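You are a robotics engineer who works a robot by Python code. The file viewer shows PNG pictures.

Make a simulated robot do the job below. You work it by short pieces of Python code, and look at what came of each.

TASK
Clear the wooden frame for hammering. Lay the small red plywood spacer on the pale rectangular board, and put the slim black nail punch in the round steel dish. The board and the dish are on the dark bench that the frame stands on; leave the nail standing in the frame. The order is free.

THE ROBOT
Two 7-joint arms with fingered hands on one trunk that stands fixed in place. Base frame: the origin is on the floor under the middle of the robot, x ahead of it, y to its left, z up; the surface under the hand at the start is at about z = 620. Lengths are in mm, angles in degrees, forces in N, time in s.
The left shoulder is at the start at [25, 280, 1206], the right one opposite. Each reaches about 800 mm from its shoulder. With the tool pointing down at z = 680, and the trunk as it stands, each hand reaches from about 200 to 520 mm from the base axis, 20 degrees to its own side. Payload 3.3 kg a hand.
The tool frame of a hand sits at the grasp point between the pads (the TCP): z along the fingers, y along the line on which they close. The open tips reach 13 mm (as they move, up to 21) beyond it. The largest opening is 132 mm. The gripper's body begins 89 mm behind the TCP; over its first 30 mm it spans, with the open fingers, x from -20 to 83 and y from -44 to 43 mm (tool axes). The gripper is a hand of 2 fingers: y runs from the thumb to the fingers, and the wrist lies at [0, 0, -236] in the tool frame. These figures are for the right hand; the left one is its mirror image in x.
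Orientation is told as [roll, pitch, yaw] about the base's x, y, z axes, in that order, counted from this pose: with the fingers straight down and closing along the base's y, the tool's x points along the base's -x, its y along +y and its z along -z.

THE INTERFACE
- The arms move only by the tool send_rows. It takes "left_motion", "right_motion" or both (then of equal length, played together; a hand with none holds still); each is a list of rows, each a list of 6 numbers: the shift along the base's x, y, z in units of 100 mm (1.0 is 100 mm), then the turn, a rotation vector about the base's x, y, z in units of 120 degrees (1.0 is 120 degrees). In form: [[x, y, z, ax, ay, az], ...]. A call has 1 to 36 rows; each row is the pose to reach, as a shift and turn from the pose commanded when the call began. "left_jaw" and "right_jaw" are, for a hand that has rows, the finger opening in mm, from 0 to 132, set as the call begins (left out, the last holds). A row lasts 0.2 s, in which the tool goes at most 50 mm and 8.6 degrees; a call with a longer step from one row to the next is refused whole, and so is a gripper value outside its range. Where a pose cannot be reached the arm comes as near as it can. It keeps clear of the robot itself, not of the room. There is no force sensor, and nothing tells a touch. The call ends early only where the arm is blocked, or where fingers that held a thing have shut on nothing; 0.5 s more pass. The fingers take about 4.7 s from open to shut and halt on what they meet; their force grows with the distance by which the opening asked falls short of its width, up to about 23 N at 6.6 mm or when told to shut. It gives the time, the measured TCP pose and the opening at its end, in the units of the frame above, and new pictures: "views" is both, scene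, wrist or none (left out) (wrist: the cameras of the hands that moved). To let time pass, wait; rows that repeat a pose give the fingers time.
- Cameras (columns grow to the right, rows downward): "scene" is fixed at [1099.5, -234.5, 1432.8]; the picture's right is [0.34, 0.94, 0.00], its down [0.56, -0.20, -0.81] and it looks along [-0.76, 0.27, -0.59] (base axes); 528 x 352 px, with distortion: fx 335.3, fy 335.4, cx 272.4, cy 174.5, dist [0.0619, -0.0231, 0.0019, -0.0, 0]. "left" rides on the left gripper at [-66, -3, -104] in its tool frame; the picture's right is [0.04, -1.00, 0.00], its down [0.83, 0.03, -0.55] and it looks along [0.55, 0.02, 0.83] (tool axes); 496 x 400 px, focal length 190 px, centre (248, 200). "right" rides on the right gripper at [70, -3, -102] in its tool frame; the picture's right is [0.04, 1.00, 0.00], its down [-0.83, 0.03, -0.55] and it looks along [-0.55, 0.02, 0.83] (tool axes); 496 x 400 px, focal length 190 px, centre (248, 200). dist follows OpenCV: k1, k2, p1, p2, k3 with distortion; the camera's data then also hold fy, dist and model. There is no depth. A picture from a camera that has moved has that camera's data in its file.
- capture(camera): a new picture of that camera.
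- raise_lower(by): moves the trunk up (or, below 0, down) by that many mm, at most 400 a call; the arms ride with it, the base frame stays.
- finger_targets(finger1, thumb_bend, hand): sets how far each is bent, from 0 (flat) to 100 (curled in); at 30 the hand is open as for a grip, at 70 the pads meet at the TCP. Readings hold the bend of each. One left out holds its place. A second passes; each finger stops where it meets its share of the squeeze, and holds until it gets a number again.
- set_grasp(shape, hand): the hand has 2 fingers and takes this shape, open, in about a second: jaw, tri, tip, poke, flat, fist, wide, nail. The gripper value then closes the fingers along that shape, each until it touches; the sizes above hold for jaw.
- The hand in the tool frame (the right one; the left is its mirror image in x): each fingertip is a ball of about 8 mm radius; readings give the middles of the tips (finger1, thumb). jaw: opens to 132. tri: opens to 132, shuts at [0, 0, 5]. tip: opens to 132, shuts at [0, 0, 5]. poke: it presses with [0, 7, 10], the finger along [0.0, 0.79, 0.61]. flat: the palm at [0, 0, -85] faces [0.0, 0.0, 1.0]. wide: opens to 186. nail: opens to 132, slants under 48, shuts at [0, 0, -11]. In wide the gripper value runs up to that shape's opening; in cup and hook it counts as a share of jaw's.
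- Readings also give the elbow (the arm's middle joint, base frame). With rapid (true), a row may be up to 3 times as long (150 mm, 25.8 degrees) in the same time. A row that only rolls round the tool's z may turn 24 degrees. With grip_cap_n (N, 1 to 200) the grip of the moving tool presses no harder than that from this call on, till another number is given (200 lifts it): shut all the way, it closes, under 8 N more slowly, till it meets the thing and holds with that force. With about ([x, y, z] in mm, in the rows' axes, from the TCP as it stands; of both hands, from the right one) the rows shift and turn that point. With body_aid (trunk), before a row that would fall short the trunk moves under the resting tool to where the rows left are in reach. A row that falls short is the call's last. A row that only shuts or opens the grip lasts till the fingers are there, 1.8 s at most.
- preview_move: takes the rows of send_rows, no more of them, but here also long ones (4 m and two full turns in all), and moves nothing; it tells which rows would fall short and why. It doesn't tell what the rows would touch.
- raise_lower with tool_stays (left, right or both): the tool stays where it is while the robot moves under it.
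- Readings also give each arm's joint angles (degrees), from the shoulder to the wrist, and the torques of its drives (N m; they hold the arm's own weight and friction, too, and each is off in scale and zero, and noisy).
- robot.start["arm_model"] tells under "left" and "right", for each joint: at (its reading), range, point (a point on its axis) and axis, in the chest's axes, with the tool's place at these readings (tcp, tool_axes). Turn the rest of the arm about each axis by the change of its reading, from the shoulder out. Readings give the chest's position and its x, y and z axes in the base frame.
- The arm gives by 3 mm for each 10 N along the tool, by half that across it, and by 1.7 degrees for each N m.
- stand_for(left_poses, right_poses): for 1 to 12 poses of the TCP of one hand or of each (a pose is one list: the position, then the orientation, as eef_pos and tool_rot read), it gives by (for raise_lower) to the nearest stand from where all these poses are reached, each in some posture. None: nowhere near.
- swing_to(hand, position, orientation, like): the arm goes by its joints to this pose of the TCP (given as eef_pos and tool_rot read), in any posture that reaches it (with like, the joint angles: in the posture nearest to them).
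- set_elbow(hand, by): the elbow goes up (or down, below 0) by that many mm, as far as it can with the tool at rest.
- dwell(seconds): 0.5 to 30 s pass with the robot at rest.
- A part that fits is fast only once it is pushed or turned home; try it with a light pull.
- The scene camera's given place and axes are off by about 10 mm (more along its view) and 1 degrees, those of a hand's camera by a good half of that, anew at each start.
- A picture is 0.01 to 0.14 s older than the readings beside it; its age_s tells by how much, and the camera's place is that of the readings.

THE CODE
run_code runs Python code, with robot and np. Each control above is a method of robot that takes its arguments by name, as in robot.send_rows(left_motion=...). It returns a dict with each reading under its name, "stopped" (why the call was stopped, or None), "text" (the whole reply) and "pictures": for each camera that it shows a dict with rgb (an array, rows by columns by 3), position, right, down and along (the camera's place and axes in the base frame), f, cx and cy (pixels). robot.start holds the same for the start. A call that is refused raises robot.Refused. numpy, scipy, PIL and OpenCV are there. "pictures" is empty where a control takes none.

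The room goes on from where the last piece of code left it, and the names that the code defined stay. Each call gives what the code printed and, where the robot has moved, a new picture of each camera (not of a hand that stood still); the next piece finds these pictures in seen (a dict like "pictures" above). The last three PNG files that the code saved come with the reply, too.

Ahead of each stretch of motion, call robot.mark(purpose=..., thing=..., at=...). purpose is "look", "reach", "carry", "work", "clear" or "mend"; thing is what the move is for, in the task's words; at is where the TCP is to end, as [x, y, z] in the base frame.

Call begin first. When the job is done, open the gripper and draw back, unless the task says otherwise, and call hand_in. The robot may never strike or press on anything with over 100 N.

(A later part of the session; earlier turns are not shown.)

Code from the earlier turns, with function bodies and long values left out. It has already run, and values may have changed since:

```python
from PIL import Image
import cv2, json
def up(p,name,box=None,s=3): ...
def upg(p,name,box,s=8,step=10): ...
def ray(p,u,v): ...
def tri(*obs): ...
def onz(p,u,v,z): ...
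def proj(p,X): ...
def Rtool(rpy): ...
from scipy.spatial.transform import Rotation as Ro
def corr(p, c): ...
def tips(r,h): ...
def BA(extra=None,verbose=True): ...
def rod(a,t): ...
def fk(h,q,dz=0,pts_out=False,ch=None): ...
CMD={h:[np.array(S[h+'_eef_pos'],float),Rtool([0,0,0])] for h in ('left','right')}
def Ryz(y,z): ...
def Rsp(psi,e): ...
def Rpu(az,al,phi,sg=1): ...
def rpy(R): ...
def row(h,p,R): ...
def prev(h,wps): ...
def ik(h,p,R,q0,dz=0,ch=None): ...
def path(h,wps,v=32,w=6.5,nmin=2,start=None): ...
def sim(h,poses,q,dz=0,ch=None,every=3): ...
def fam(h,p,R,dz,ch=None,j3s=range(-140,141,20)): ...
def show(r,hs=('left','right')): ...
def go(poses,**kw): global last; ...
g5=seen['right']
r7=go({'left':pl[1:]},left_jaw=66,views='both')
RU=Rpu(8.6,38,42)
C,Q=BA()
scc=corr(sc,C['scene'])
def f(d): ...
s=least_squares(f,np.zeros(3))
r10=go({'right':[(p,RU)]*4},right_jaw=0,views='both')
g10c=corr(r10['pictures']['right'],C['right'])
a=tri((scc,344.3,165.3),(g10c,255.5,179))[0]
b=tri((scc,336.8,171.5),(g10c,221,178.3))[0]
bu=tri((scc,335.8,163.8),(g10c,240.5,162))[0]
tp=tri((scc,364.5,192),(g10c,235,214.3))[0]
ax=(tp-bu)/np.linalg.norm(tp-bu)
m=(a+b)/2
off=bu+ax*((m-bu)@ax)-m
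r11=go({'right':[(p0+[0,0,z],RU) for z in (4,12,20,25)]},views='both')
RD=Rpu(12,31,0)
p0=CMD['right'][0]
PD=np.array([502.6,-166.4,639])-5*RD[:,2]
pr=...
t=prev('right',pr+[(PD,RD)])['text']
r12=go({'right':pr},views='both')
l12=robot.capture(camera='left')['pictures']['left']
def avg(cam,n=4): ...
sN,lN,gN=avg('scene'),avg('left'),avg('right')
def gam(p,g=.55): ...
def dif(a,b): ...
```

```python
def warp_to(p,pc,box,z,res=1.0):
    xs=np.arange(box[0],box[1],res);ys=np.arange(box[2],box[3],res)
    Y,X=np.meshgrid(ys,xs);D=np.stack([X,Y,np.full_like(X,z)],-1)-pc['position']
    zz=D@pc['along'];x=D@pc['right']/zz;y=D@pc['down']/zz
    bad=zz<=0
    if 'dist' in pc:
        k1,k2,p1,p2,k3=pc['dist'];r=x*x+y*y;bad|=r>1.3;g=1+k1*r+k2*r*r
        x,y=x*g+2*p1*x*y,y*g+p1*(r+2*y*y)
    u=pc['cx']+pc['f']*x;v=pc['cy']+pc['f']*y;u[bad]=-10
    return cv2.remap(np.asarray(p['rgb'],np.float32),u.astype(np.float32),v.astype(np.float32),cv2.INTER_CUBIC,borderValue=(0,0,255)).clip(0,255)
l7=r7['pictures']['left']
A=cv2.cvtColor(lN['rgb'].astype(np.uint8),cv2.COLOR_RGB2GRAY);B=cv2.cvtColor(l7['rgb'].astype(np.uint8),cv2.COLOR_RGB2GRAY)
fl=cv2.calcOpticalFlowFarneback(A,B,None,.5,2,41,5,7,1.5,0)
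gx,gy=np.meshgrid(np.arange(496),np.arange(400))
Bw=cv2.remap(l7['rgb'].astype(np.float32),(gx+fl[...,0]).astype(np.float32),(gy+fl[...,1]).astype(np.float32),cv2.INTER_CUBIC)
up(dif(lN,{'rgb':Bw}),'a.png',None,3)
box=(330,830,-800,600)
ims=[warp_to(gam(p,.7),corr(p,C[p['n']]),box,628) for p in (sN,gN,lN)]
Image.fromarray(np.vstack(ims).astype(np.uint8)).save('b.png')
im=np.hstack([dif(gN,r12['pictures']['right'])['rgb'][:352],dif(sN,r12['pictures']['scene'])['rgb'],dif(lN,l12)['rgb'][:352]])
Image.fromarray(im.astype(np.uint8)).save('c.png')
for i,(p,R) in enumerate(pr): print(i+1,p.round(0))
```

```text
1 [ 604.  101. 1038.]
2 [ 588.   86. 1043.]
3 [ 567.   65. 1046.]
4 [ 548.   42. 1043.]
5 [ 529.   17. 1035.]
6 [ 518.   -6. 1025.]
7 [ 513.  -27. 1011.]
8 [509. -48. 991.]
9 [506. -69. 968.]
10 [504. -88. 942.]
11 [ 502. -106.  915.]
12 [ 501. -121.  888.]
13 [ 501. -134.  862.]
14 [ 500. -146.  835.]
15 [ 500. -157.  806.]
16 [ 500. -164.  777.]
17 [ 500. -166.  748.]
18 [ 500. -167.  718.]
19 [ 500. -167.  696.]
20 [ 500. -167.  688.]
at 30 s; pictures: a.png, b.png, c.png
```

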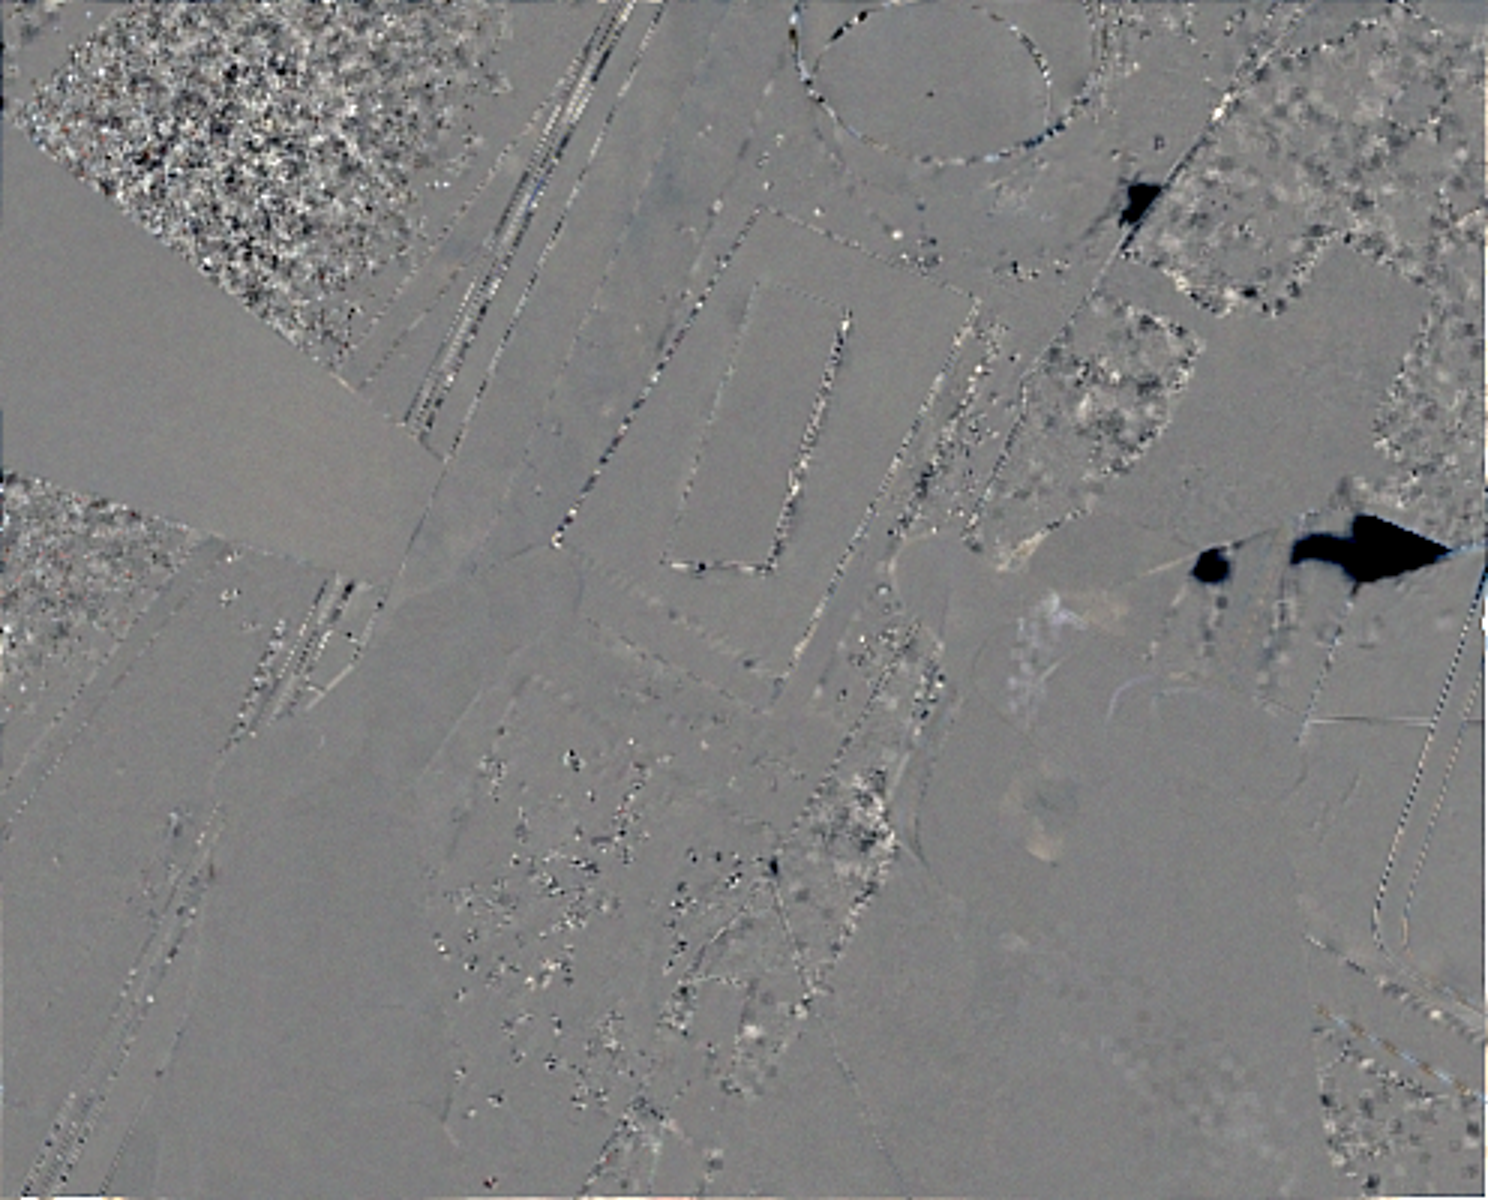

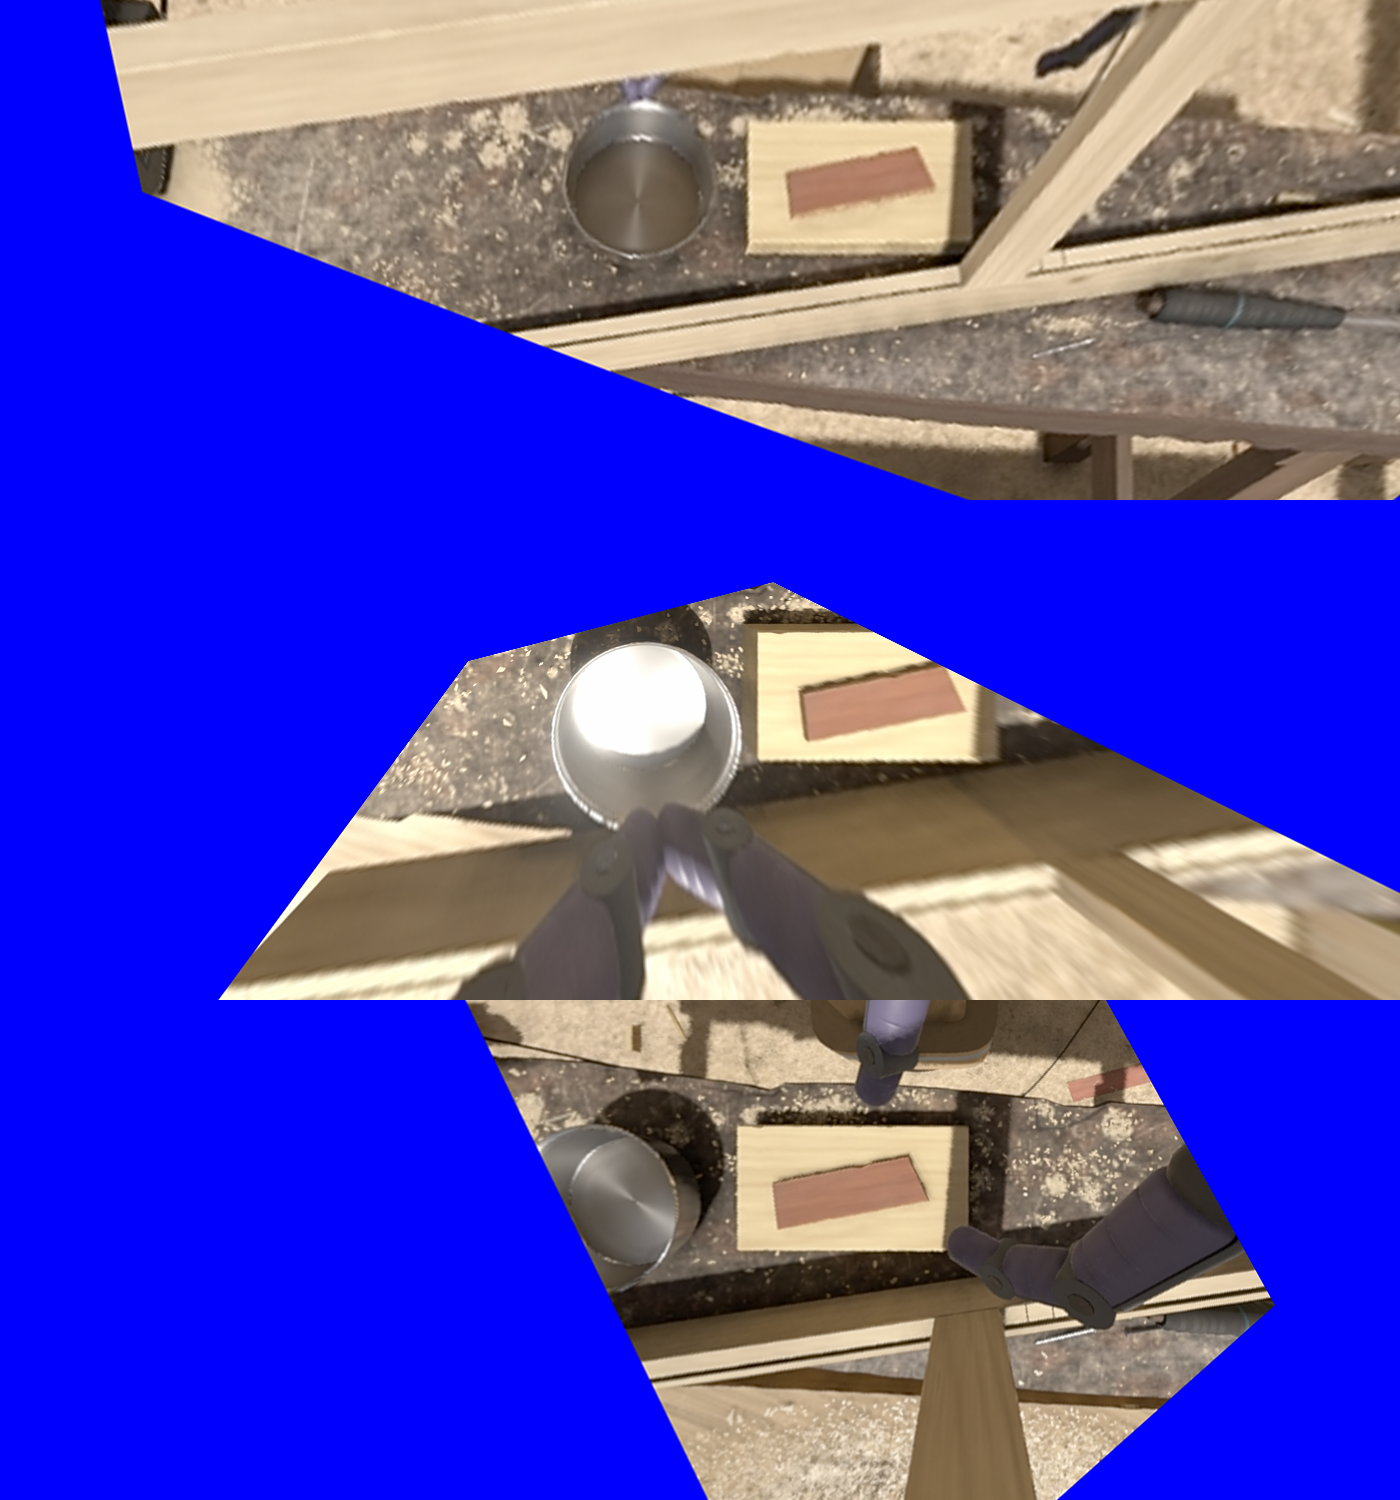

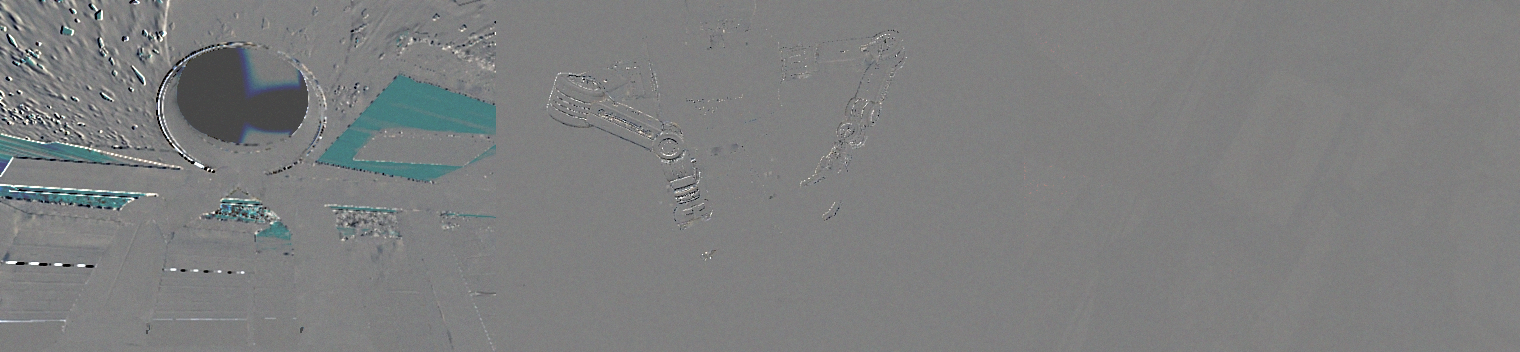

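```python
upg(gam(lN,.8),'a.png',(0,0,260,290),5,20)
upg(gam(lN,.8),'b.png',(280,0,496,300),5,20)
upg(gam(gN,.7),'c.png',(0,110,496,260),4,20)
```

```text
at 30 s; pictures: a.png, b.png, c.png
```

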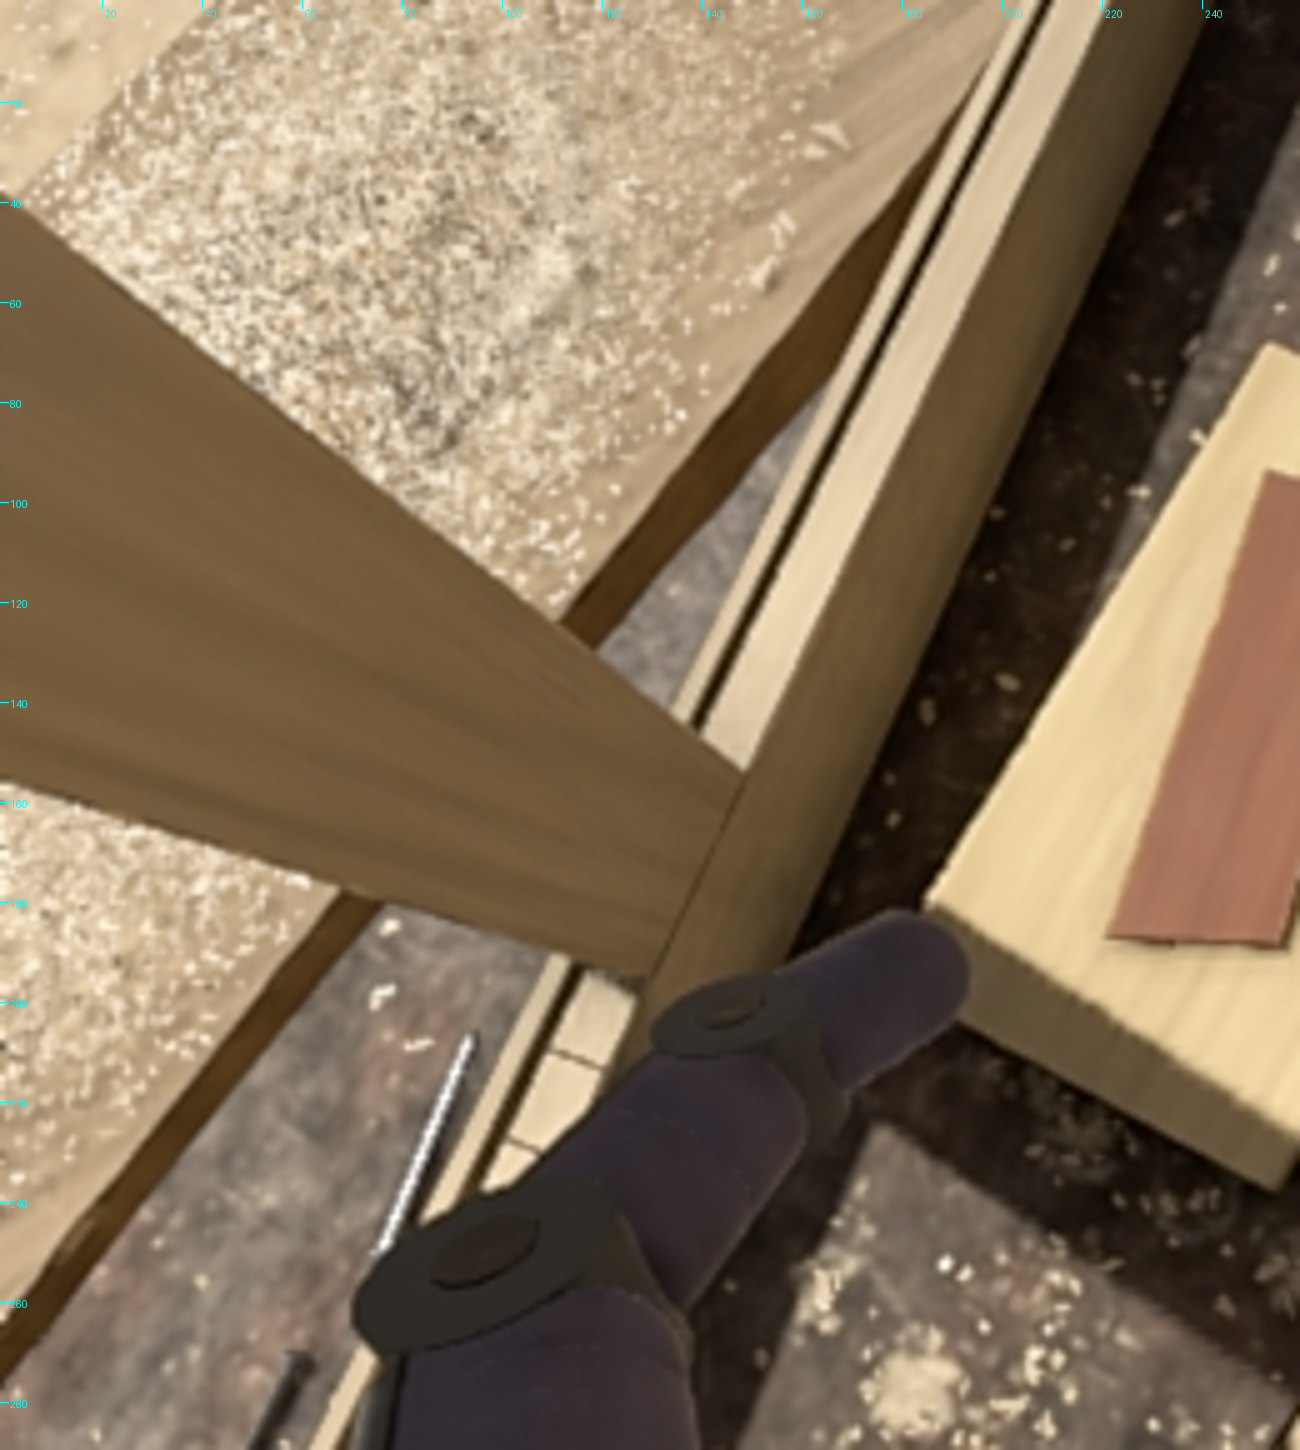

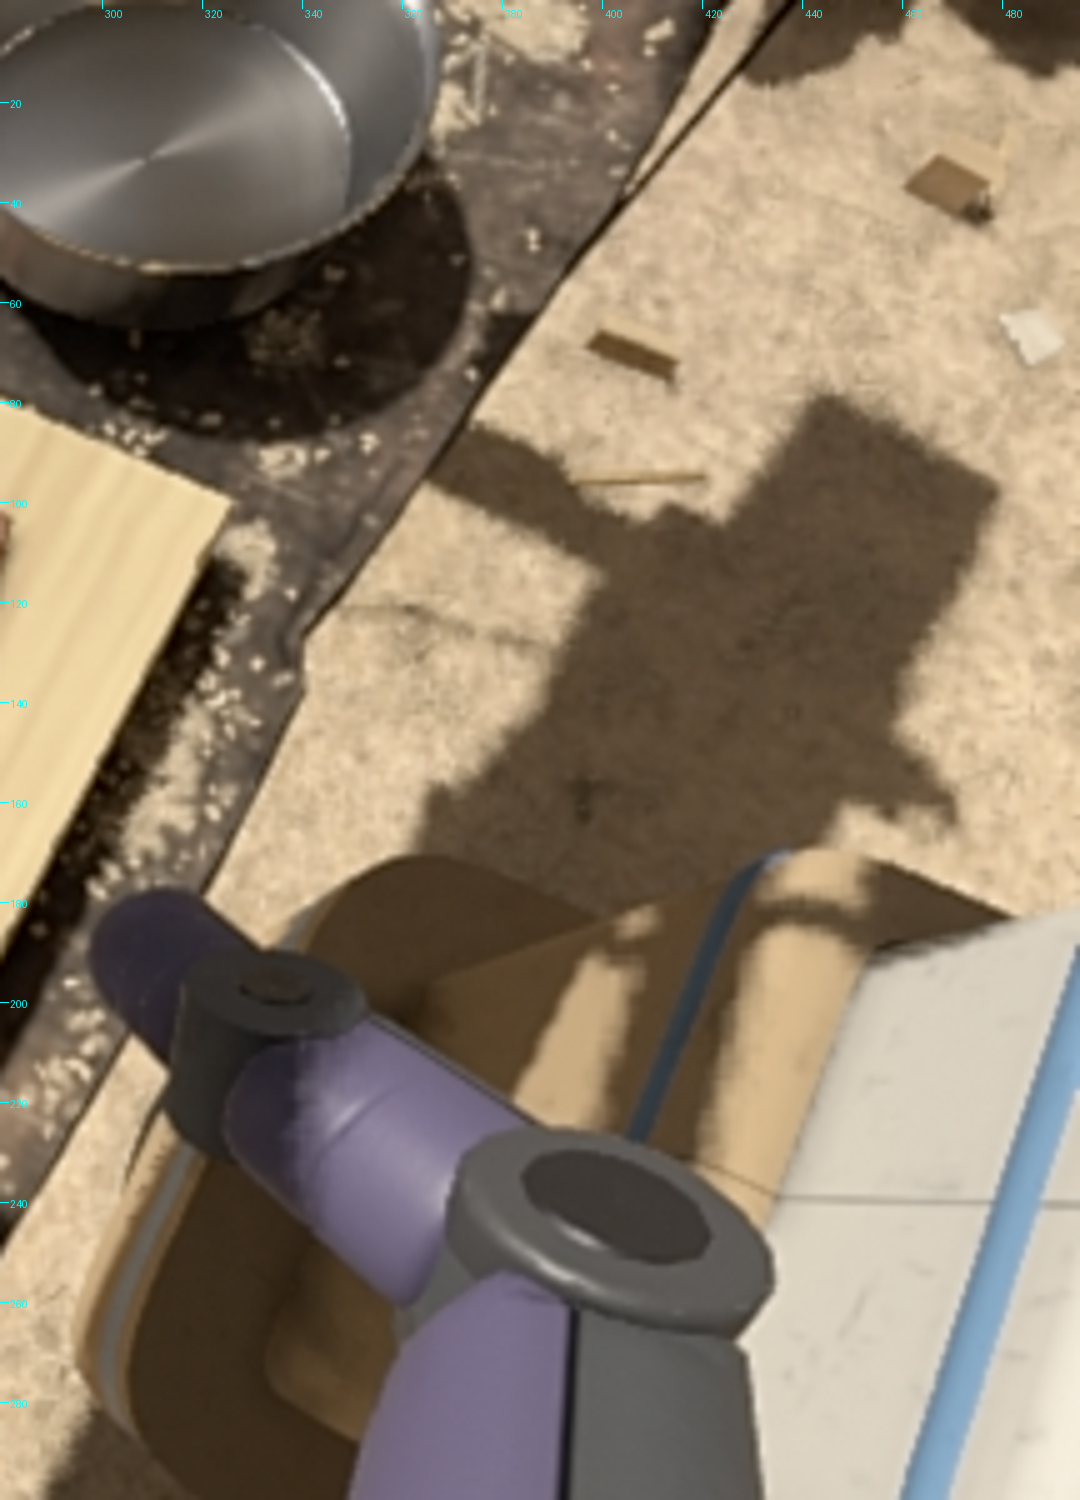

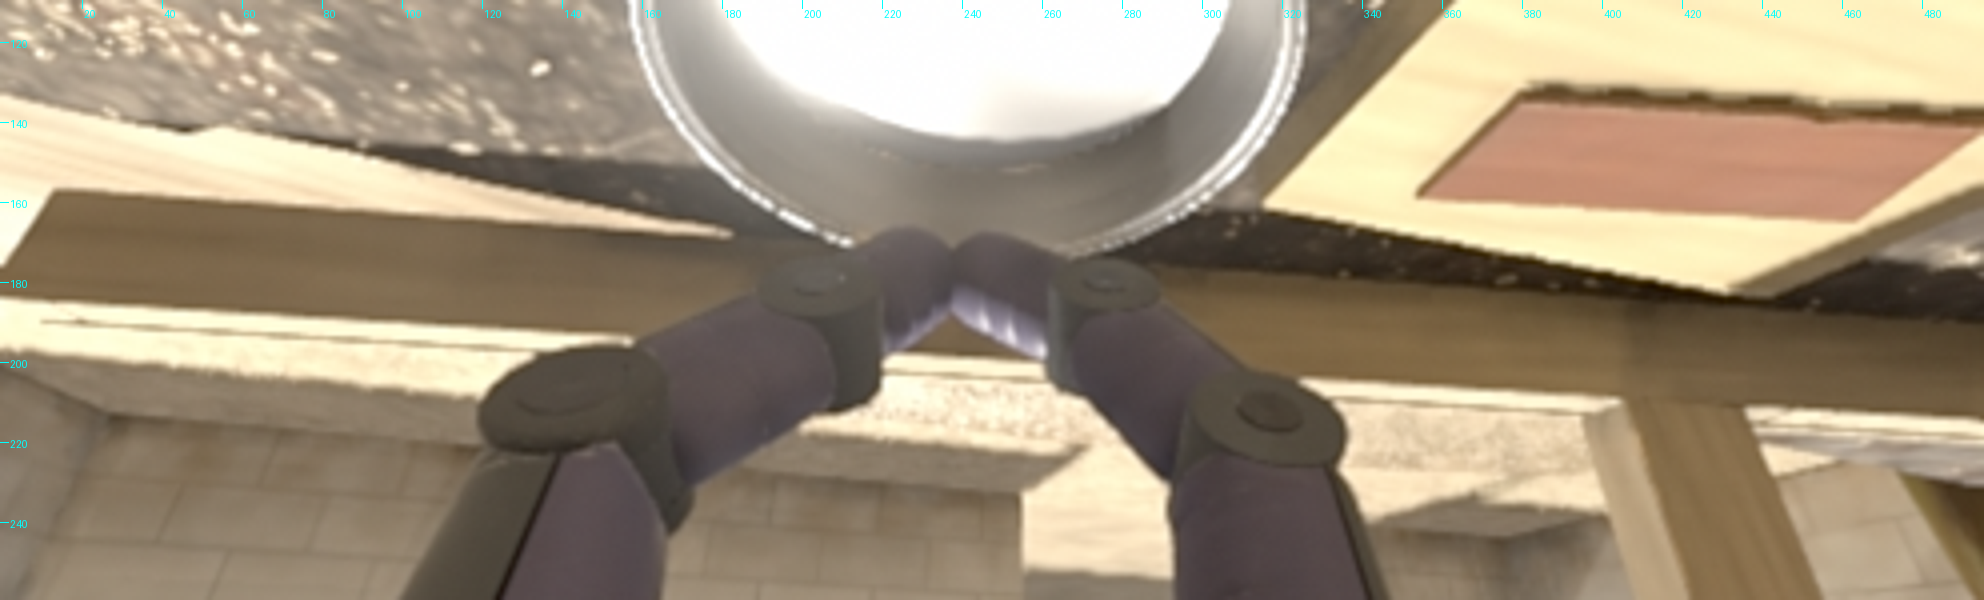

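```python
PL=np.array([360,-240,880.]);RL=Rpu(0,5,0)
pr2=path('right',[(PL,RL)],v=32)
t=prev('right',pr2)['text'];print(t,len(pr2))
assert 'every row' in t
robot.mark(purpose='mend',thing='slim black nail punch',at=PL.tolist())
r13=go({'right':pr2},right_jaw=60,views='both')
g13=avg('right')
up(gam(g13,.65),'a.png',(0,0,496,320),3)
```

```text
every row is in reach
right fingertips at the last pose, as now bent (base frame): [[360.0, -232.0, 875.0], [360.0, -245.0, 876.0]] 9
right err [ 0.1  0.6 -1.1] [-0.3 -0.1  0.1]
t 33.0 stopped None chest [24.6, 0.7, 1035.5]
right [360.1, -239.4, 878.9] [-0.3, -5.1, 0.1] w 59.6 tips [[0.8, 38.0, 4.7], [0.6, -38.6, 5.9]] q [141.4, 33.8, -114.2, 122.7, -72.1, 27.7, 86.0]
at 33 s; pictures: scene, right, a.png
```

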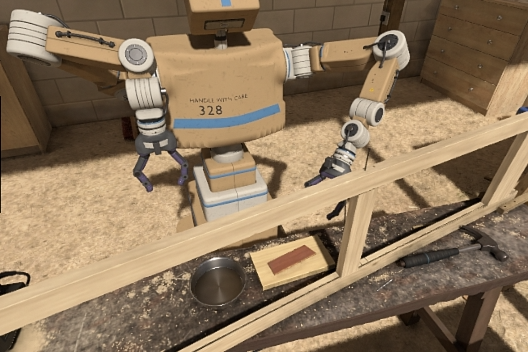

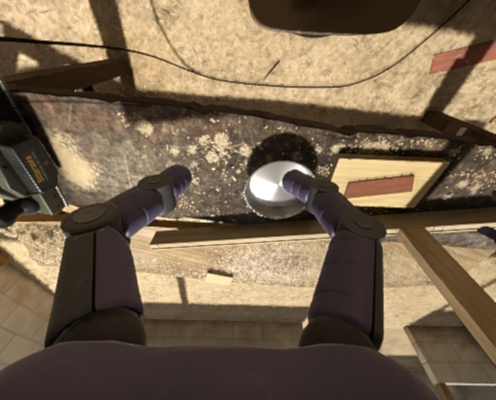

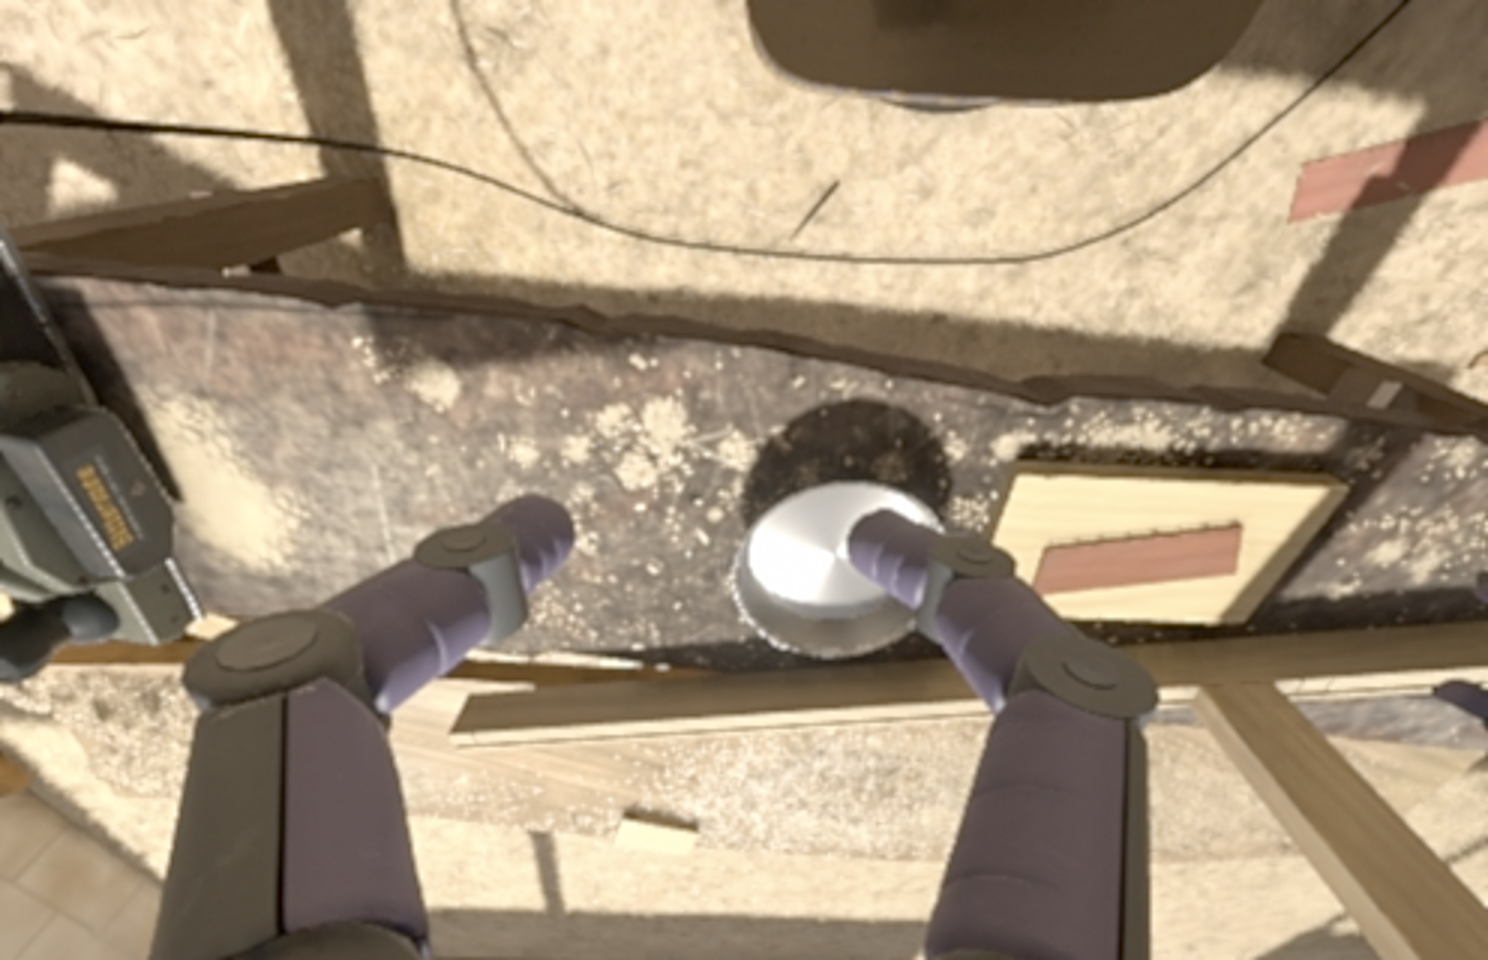

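```python
g13c=corr(g13,C['right'])
upg(g13,'a.png',(240,20,360,100),12)
b_,t_=onz(g13c,279,60.3,4),onz(g13c,264,78.7,4);print(b_,t_,np.linalg.norm(b_-t_))
g5c=corr(g5,C['right']);print(proj(g5c,b_),proj(g5c,t_),proj(corr(lN,C['left']),b_))
upg(g5,'b.png',(220,0,340,90),10)
print('base',[onz(g13c,*u,z).tolist() for u,z in [((249,0),80),((255,22),80),((275,30),80),((370,33),80),((400,25),80),((420,0),80)]])
print('bench edge',[onz(g13c,*u,626).tolist() for u in [(10,92),(120,102),(200,110),(260,117),(310,128),(360,133),(440,139),(490,147)]])
m=(b_+t_)/2
for h in ('right','left'):
  for yaw in (-40,140):
    for al,phi in ((0,0),(15,0),(30,0),(0,20),(0,-20),(20,20),(20,-20)):
        print(h,yaw,al,phi,robot.stand_for(**{h+'_poses':[[m[0],m[1],12]+list(rpy(Rpu(-40,al,phi,1 if yaw<0 else -1)))]})['by'])
```

```text
[ 342.1 -110.4    4. ] [ 409.4 -166.1    4. ] 87.3600595237892
[271.59051792  57.53755114] [257.8573127   75.20555071] [302.06042161 194.30323315]
base [[183.5, -242.1, 80.0], [235.3, -218.8, 80.0], [252.8, -146.9, 80.0], [246.1, 190.7, 80.0], [221.1, 285.1, 80.0], [159.5, 316.8, 80.0]]
bench edge [[370.2, -628.3, 626.0], [377.3, -451.3, 626.0], [383.9, -316.5, 626.0], [390.7, -211.2, 626.0], [405.7, -117.8, 626.0], [410.5, -22.5, 626.0], [414.8, 133.4, 626.0], [425.8, 241.1, 626.0]]
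right -40 0 0 None
right -40 15 0 None
right -40 30 0 None
right -40 0 20 None
right -40 0 -20 None
right -40 20 20 None
right -40 20 -20 None
right 140 0 0 None
right 140 15 0 None
right 140 30 0 None
right 140 0 20 None
right 140 0 -20 None
right 140 20 20 None
right 140 20 -20 None
left -40 0 0 None
left -40 15 0 None
left -40 30 0 None
left -40 0 20 None
left -40 0 -20 None
left -40 20 20 None
left -40 20 -20 None
left 140 0 0 None
left 140 15 0 None
left 140 30 0 None
left 140 0 20 None
left 140 0 -20 None
left 140 20 20 None
left 140 20 -20 None
at 33 s; pictures: scene, a.png, b.png
```

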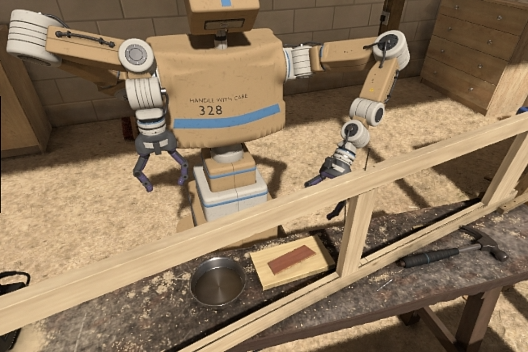

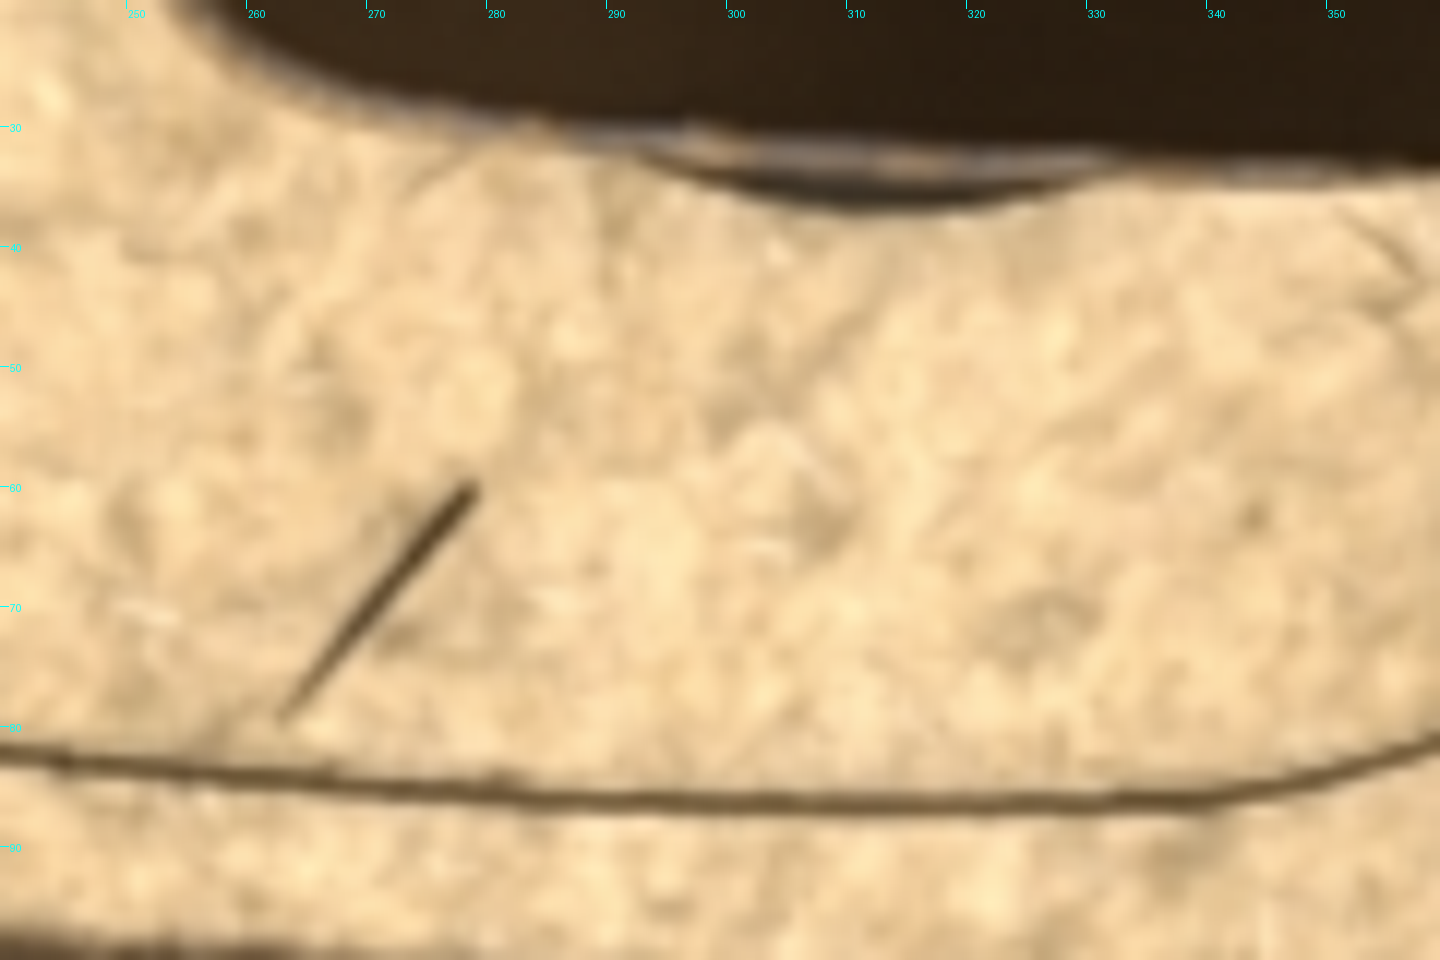

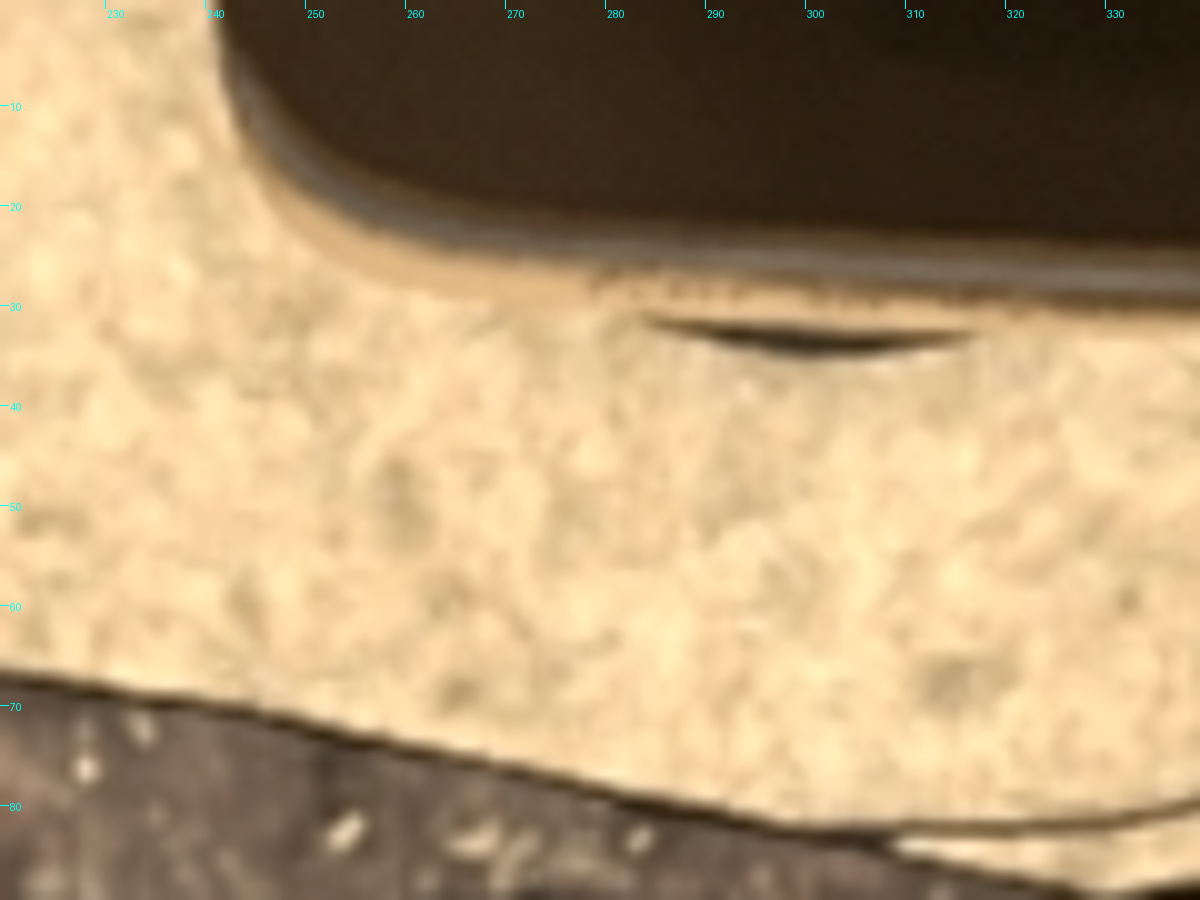

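```python
m=np.array([372,-135,8.])
for al,phi in ((0,0),(8,12),(10,22),(15,30),(25,30),(25,10)):
    R=Rpu(-40,al,phi)
    print(al,phi,R[:,2].round(2),prev('right',[([290,-300,700],Rpu(-10,0,0)),([290,-280,400],Rpu(-30,0,5)),(m,R)])['text'].split('\n')[0])
for al,phi in ((0,0),(10,22),(15,35)):
  R=Rpu(-40,al,phi)
  print([(z,robot.stand_for(right_poses=[[372,-135,z]+list(rpy(R))])['by']) for z in (20,40,60,80,100,150,200,300)])
R=Rpu(-40,10,22)
print([(z,robot.stand_for(right_poses=[[300,-330,z]+list(rpy(Rpu(0,10,0)))])['by']) for z in (0,10,20,40,60,80,100)])
```

```text
0 0 [ 0.  0. -1.] right hand would fall short: row 3 (row 3: joint 3 at its end (1 is at the shoulder); short by 317.0 mm and 8.0 degrees; no clear posture reaches the last pose from here; with body_aid the robot looks for a place from which the rows are in reach)
8 12 [ 0.24  0.07 -0.97] right hand would fall short: row 3 (row 3: joint 3 at its end (1 is at the shoulder); short by 309.0 mm and 11.0 degrees; the last pose is in reach with the trunk moved by -300.0 mm; with body_aid the robot looks for a place from which the rows are in reach)
10 22 [ 0.37  0.17 -0.91] right hand would fall short: row 3 (row 3: the arm is stretched; short by 307.0 mm and 17.0 degrees; no clear posture reaches the last pose from here; with body_aid the robot looks for a place from which the rows are in reach)
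15 30 [ 0.51  0.2  -0.84] right hand would fall short: row 3 (row 3: the arm is stretched; short by 304.0 mm and 23.0 degrees; no clear posture reaches the last pose from here; with body_aid the robot looks for a place from which the rows are in reach)
25 30 [ 0.62  0.08 -0.78] right hand would fall short: row 3 (row 3: the arm is stretched; short by 301.0 mm and 27.0 degrees; no clear posture reaches the last pose from here; with body_aid the robot looks for a place from which the rows are in reach)
25 10 [ 0.42 -0.15 -0.89] right hand would fall short: row 3 (row 3: the arm is stretched; short by 307.0 mm and 20.0 degrees; no clear posture reaches the last pose from here; with body_aid the robot looks for a place from which the rows are in reach)
[(20, None), (40, None), (60, -300.0), (80, -300.0), (100, -300.0), (150, -300.0), (200, -300.0), (300, -200.0)]
[(20, None), (40, None), (60, None), (80, None), (100, None), (150, -300.0), (200, -300.0), (300, -200.0)]
[(20, None), (40, None), (60, None), (80, None), (100, None), (150, -300.0), (200, -300.0), (300, -200.0)]
[(0, -300.0), (10, -300.0), (20, -300.0), (40, -300.0), (60, -300.0), (80, -300.0), (100, -300.0)]
at 33 s; pictures: scene
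```

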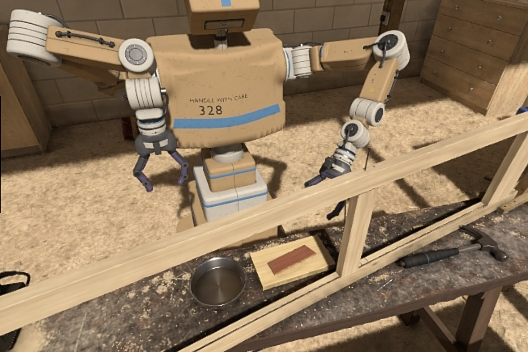

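```python
for sg in (1,-1):
  for al,phi,z in ((0,0,25),(0,4,15),(5,0,15),(10,0,15),(5,5,15),(10,5,15),(5,10,10),(10,10,10),(10,18,10)):
    R=Rpu(-40,al,phi,sg)
    t=prev('right',[([290,-300,700],Rpu(-10 if sg>0 else 70,0,0)),([290,-280,400],Rpu(-30,0,5,sg)),([372,-135,z],R)])['text'].split('\n')[0]
    print(sg,al,phi,z,t[t.find('degrees;'):][:75])
chN=(np.array(r13['chest position']),np.array(r13['chest axes']).T)
chL=(np.array([100,0,718.]),Ro.from_euler('y',22,degrees=True).as_matrix())
for sg in (1,-1):
    R=Rpu(-40,0,0,sg)
    p1=path('right',[([280,-320,700],R)])
    q=sim('right',p1,r13['right_joint angles'],0,chN,every=30)
    q=sim('right',path('right',[([300,-280,250],R),([372,-135,8],Rpu(-40,5,5,sg))],start=[np.array([280,-320,383.]),R]),q,0,chL,every=4)
    print(prev('right',p1)['text'])
pl=path('left',[([290,340,720],Rsp(50,65))])
print(prev('left',pl)['text'])
q=sim('left',pl,r13['left_joint angles'],0,chN)
q=sim('left',[(np.array([290,340,403.]),Rsp(50,65))],q,0,chL)
```

```text
1 0 0 25 degrees; the last pose is in reach with the trunk moved by -300.0 mm; with 
1 0 4 15 degrees; the last pose is in reach with the trunk moved by -300.0 mm; with 
1 5 0 15 degrees; the last pose is in reach with the trunk moved by -300.0 mm; with 
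1 10 0 15 degrees; the last pose is in reach with the trunk moved by -300.0 mm; with 
1 5 5 15 degrees; the last pose is in reach with the trunk moved by -300.0 mm; with 
1 10 5 15 degrees; the last pose is in reach with the trunk moved by -300.0 mm; with 
1 5 10 10 degrees; the last pose is in reach with the trunk moved by -300.0 mm; with 
1 10 10 10 degrees; the last pose is in reach with the trunk moved by -300.0 mm; with 
1 10 18 10 degrees; no clear posture reaches the last pose from here; with body_aid th
-1 0 0 25 degrees; the last pose is in reach with the trunk moved by -300.0 mm; with 
-1 0 4 15 degrees; the last pose is in reach with the trunk moved by -300.0 mm; with 
-1 5 0 15 degrees; the last pose is in reach with the trunk moved by -300.0 mm; with 
-1 10 0 15 degrees; the last pose is in reach with the trunk moved by -300.0 mm; with 
-1 5 5 15 degrees; the last pose is in reach with the trunk moved by -300.0 mm; with 
-1 10 5 15 degrees; the last pose is in reach with the trunk moved by -300.0 mm; with 
-1 5 10 10 degrees; the last pose is in reach with the trunk moved by -300.0 mm; with 
-1 10 10 10 degrees; the last pose is in reach with the trunk moved by -300.0 mm; with 
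-1 10 18 10 degrees; the last pose is in reach with the trunk moved by -300.0 mm; with 
0 [ 357. -243.  874.] [ 141.   35. -114.  124.  -72.   27.   88.] 0.0 elbow [ 227. -424. 1208.]
8 [ 280. -320.  700.] [ 118.   52. -130.  137.  -65.   -6.  119.] 0.0 elbow [ 230. -493. 1095.]
0 [ 281. -318.  375.] [ 140.   48. -146.  143.  -54.  -10.  121.] 32.7 elbow [ 307. -487.  789.]
4 [ 299. -283.  257.] [ 112.   34. -144.  131.  -44.  -32.  123.] 0.0 elbow [ 366. -428.  692.]
8 [ 326. -228.  141.] [  92.   19. -141.  103.  -34.  -32.  116.] 0.0 elbow [ 371. -360.  597.]
12 [ 362. -156.   33.] [  73.    1. -141.   60.  -27.  -20.  110.] 0.0 elbow [ 327. -264.  512.]
14 [ 372. -135.    8.] [  65.   -6. -142.   41.  -26.  -12.  106.] 0.0 elbow [ 296. -229.  489.]
every row is in reach
right fingertips at the last pose, as now bent (base frame): [[304.0, -289.0, 695.0], [255.0, -348.0, 695.0]]
0 [ 359. -241.  878.] [ 141.   34. -114.  123.  -72.   28.   84.] 0.0 elbow [ 226. -422. 1210.]
23 [ 280. -320.  700.] [ 120.   51. -132.  137.  -63.   -6.  -61.] 0.0 elbow [ 231. -490. 1101.]
0 [ 281. -318.  375.] [ 140.   48. -146.  143.  -54.  -10.  -59.] 32.7 elbow [ 307. -487.  789.]
4 [ 299. -283.  257.] [ 112.   34. -144.  131.  -44.  -32.  -57.] 0.0 elbow [ 366. -428.  692.]
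8 [ 326. -228.  141.] [  92.   19. -141.  103.  -34.  -32.  -63.] 0.0 elbow [ 371. -360.  597.]
12 [ 362. -156.   33.] [  73.    1. -141.   60.  -27.  -20.  -70.] 0.0 elbow [ 327. -264.  512.]
14 [ 372. -135.    8.] [  65.   -7. -142.   41.  -26.  -12.  -74.] 0.0 elbow [ 296. -229.  489.]
every row is in reach
right fingertips at the last pose, as now bent (base frame): [[255.0, -347.0, 695.0], [305.0, -288.0, 695.0]]
every row is in reach
left fingertips at the last pose, as now bent (base frame): [[318.0, 369.0, 716.0], [265.0, 306.0, 717.0]]
0 [469. 156. 768.] [ 123.   39. -146.  114.   -5.    0. -171.] 1.6 elbow [ 259.  454. 1124.]
3 [406. 221. 751.] [ 128.   54. -146.  128.  -20.   -8. -171.] 3.8 elbow [ 207.  509. 1113.]
6 [336. 292. 732.] [ 105.   80. -110.  140.  -52.  -13. -171.] 3.3 elbow [ 118.  563. 1037.]
9 [290. 340. 720.] [  54.   90.  -59.  143.  -60.  -13. -171.] 8.3 elbow [  70.  573. 1028.]
0 [290. 340. 403.] [  72.   94.  -62.  143.  -61.   -5. -171.] 60.9 elbow [127. 573. 720.]
at 33 s; pictures: scene
```

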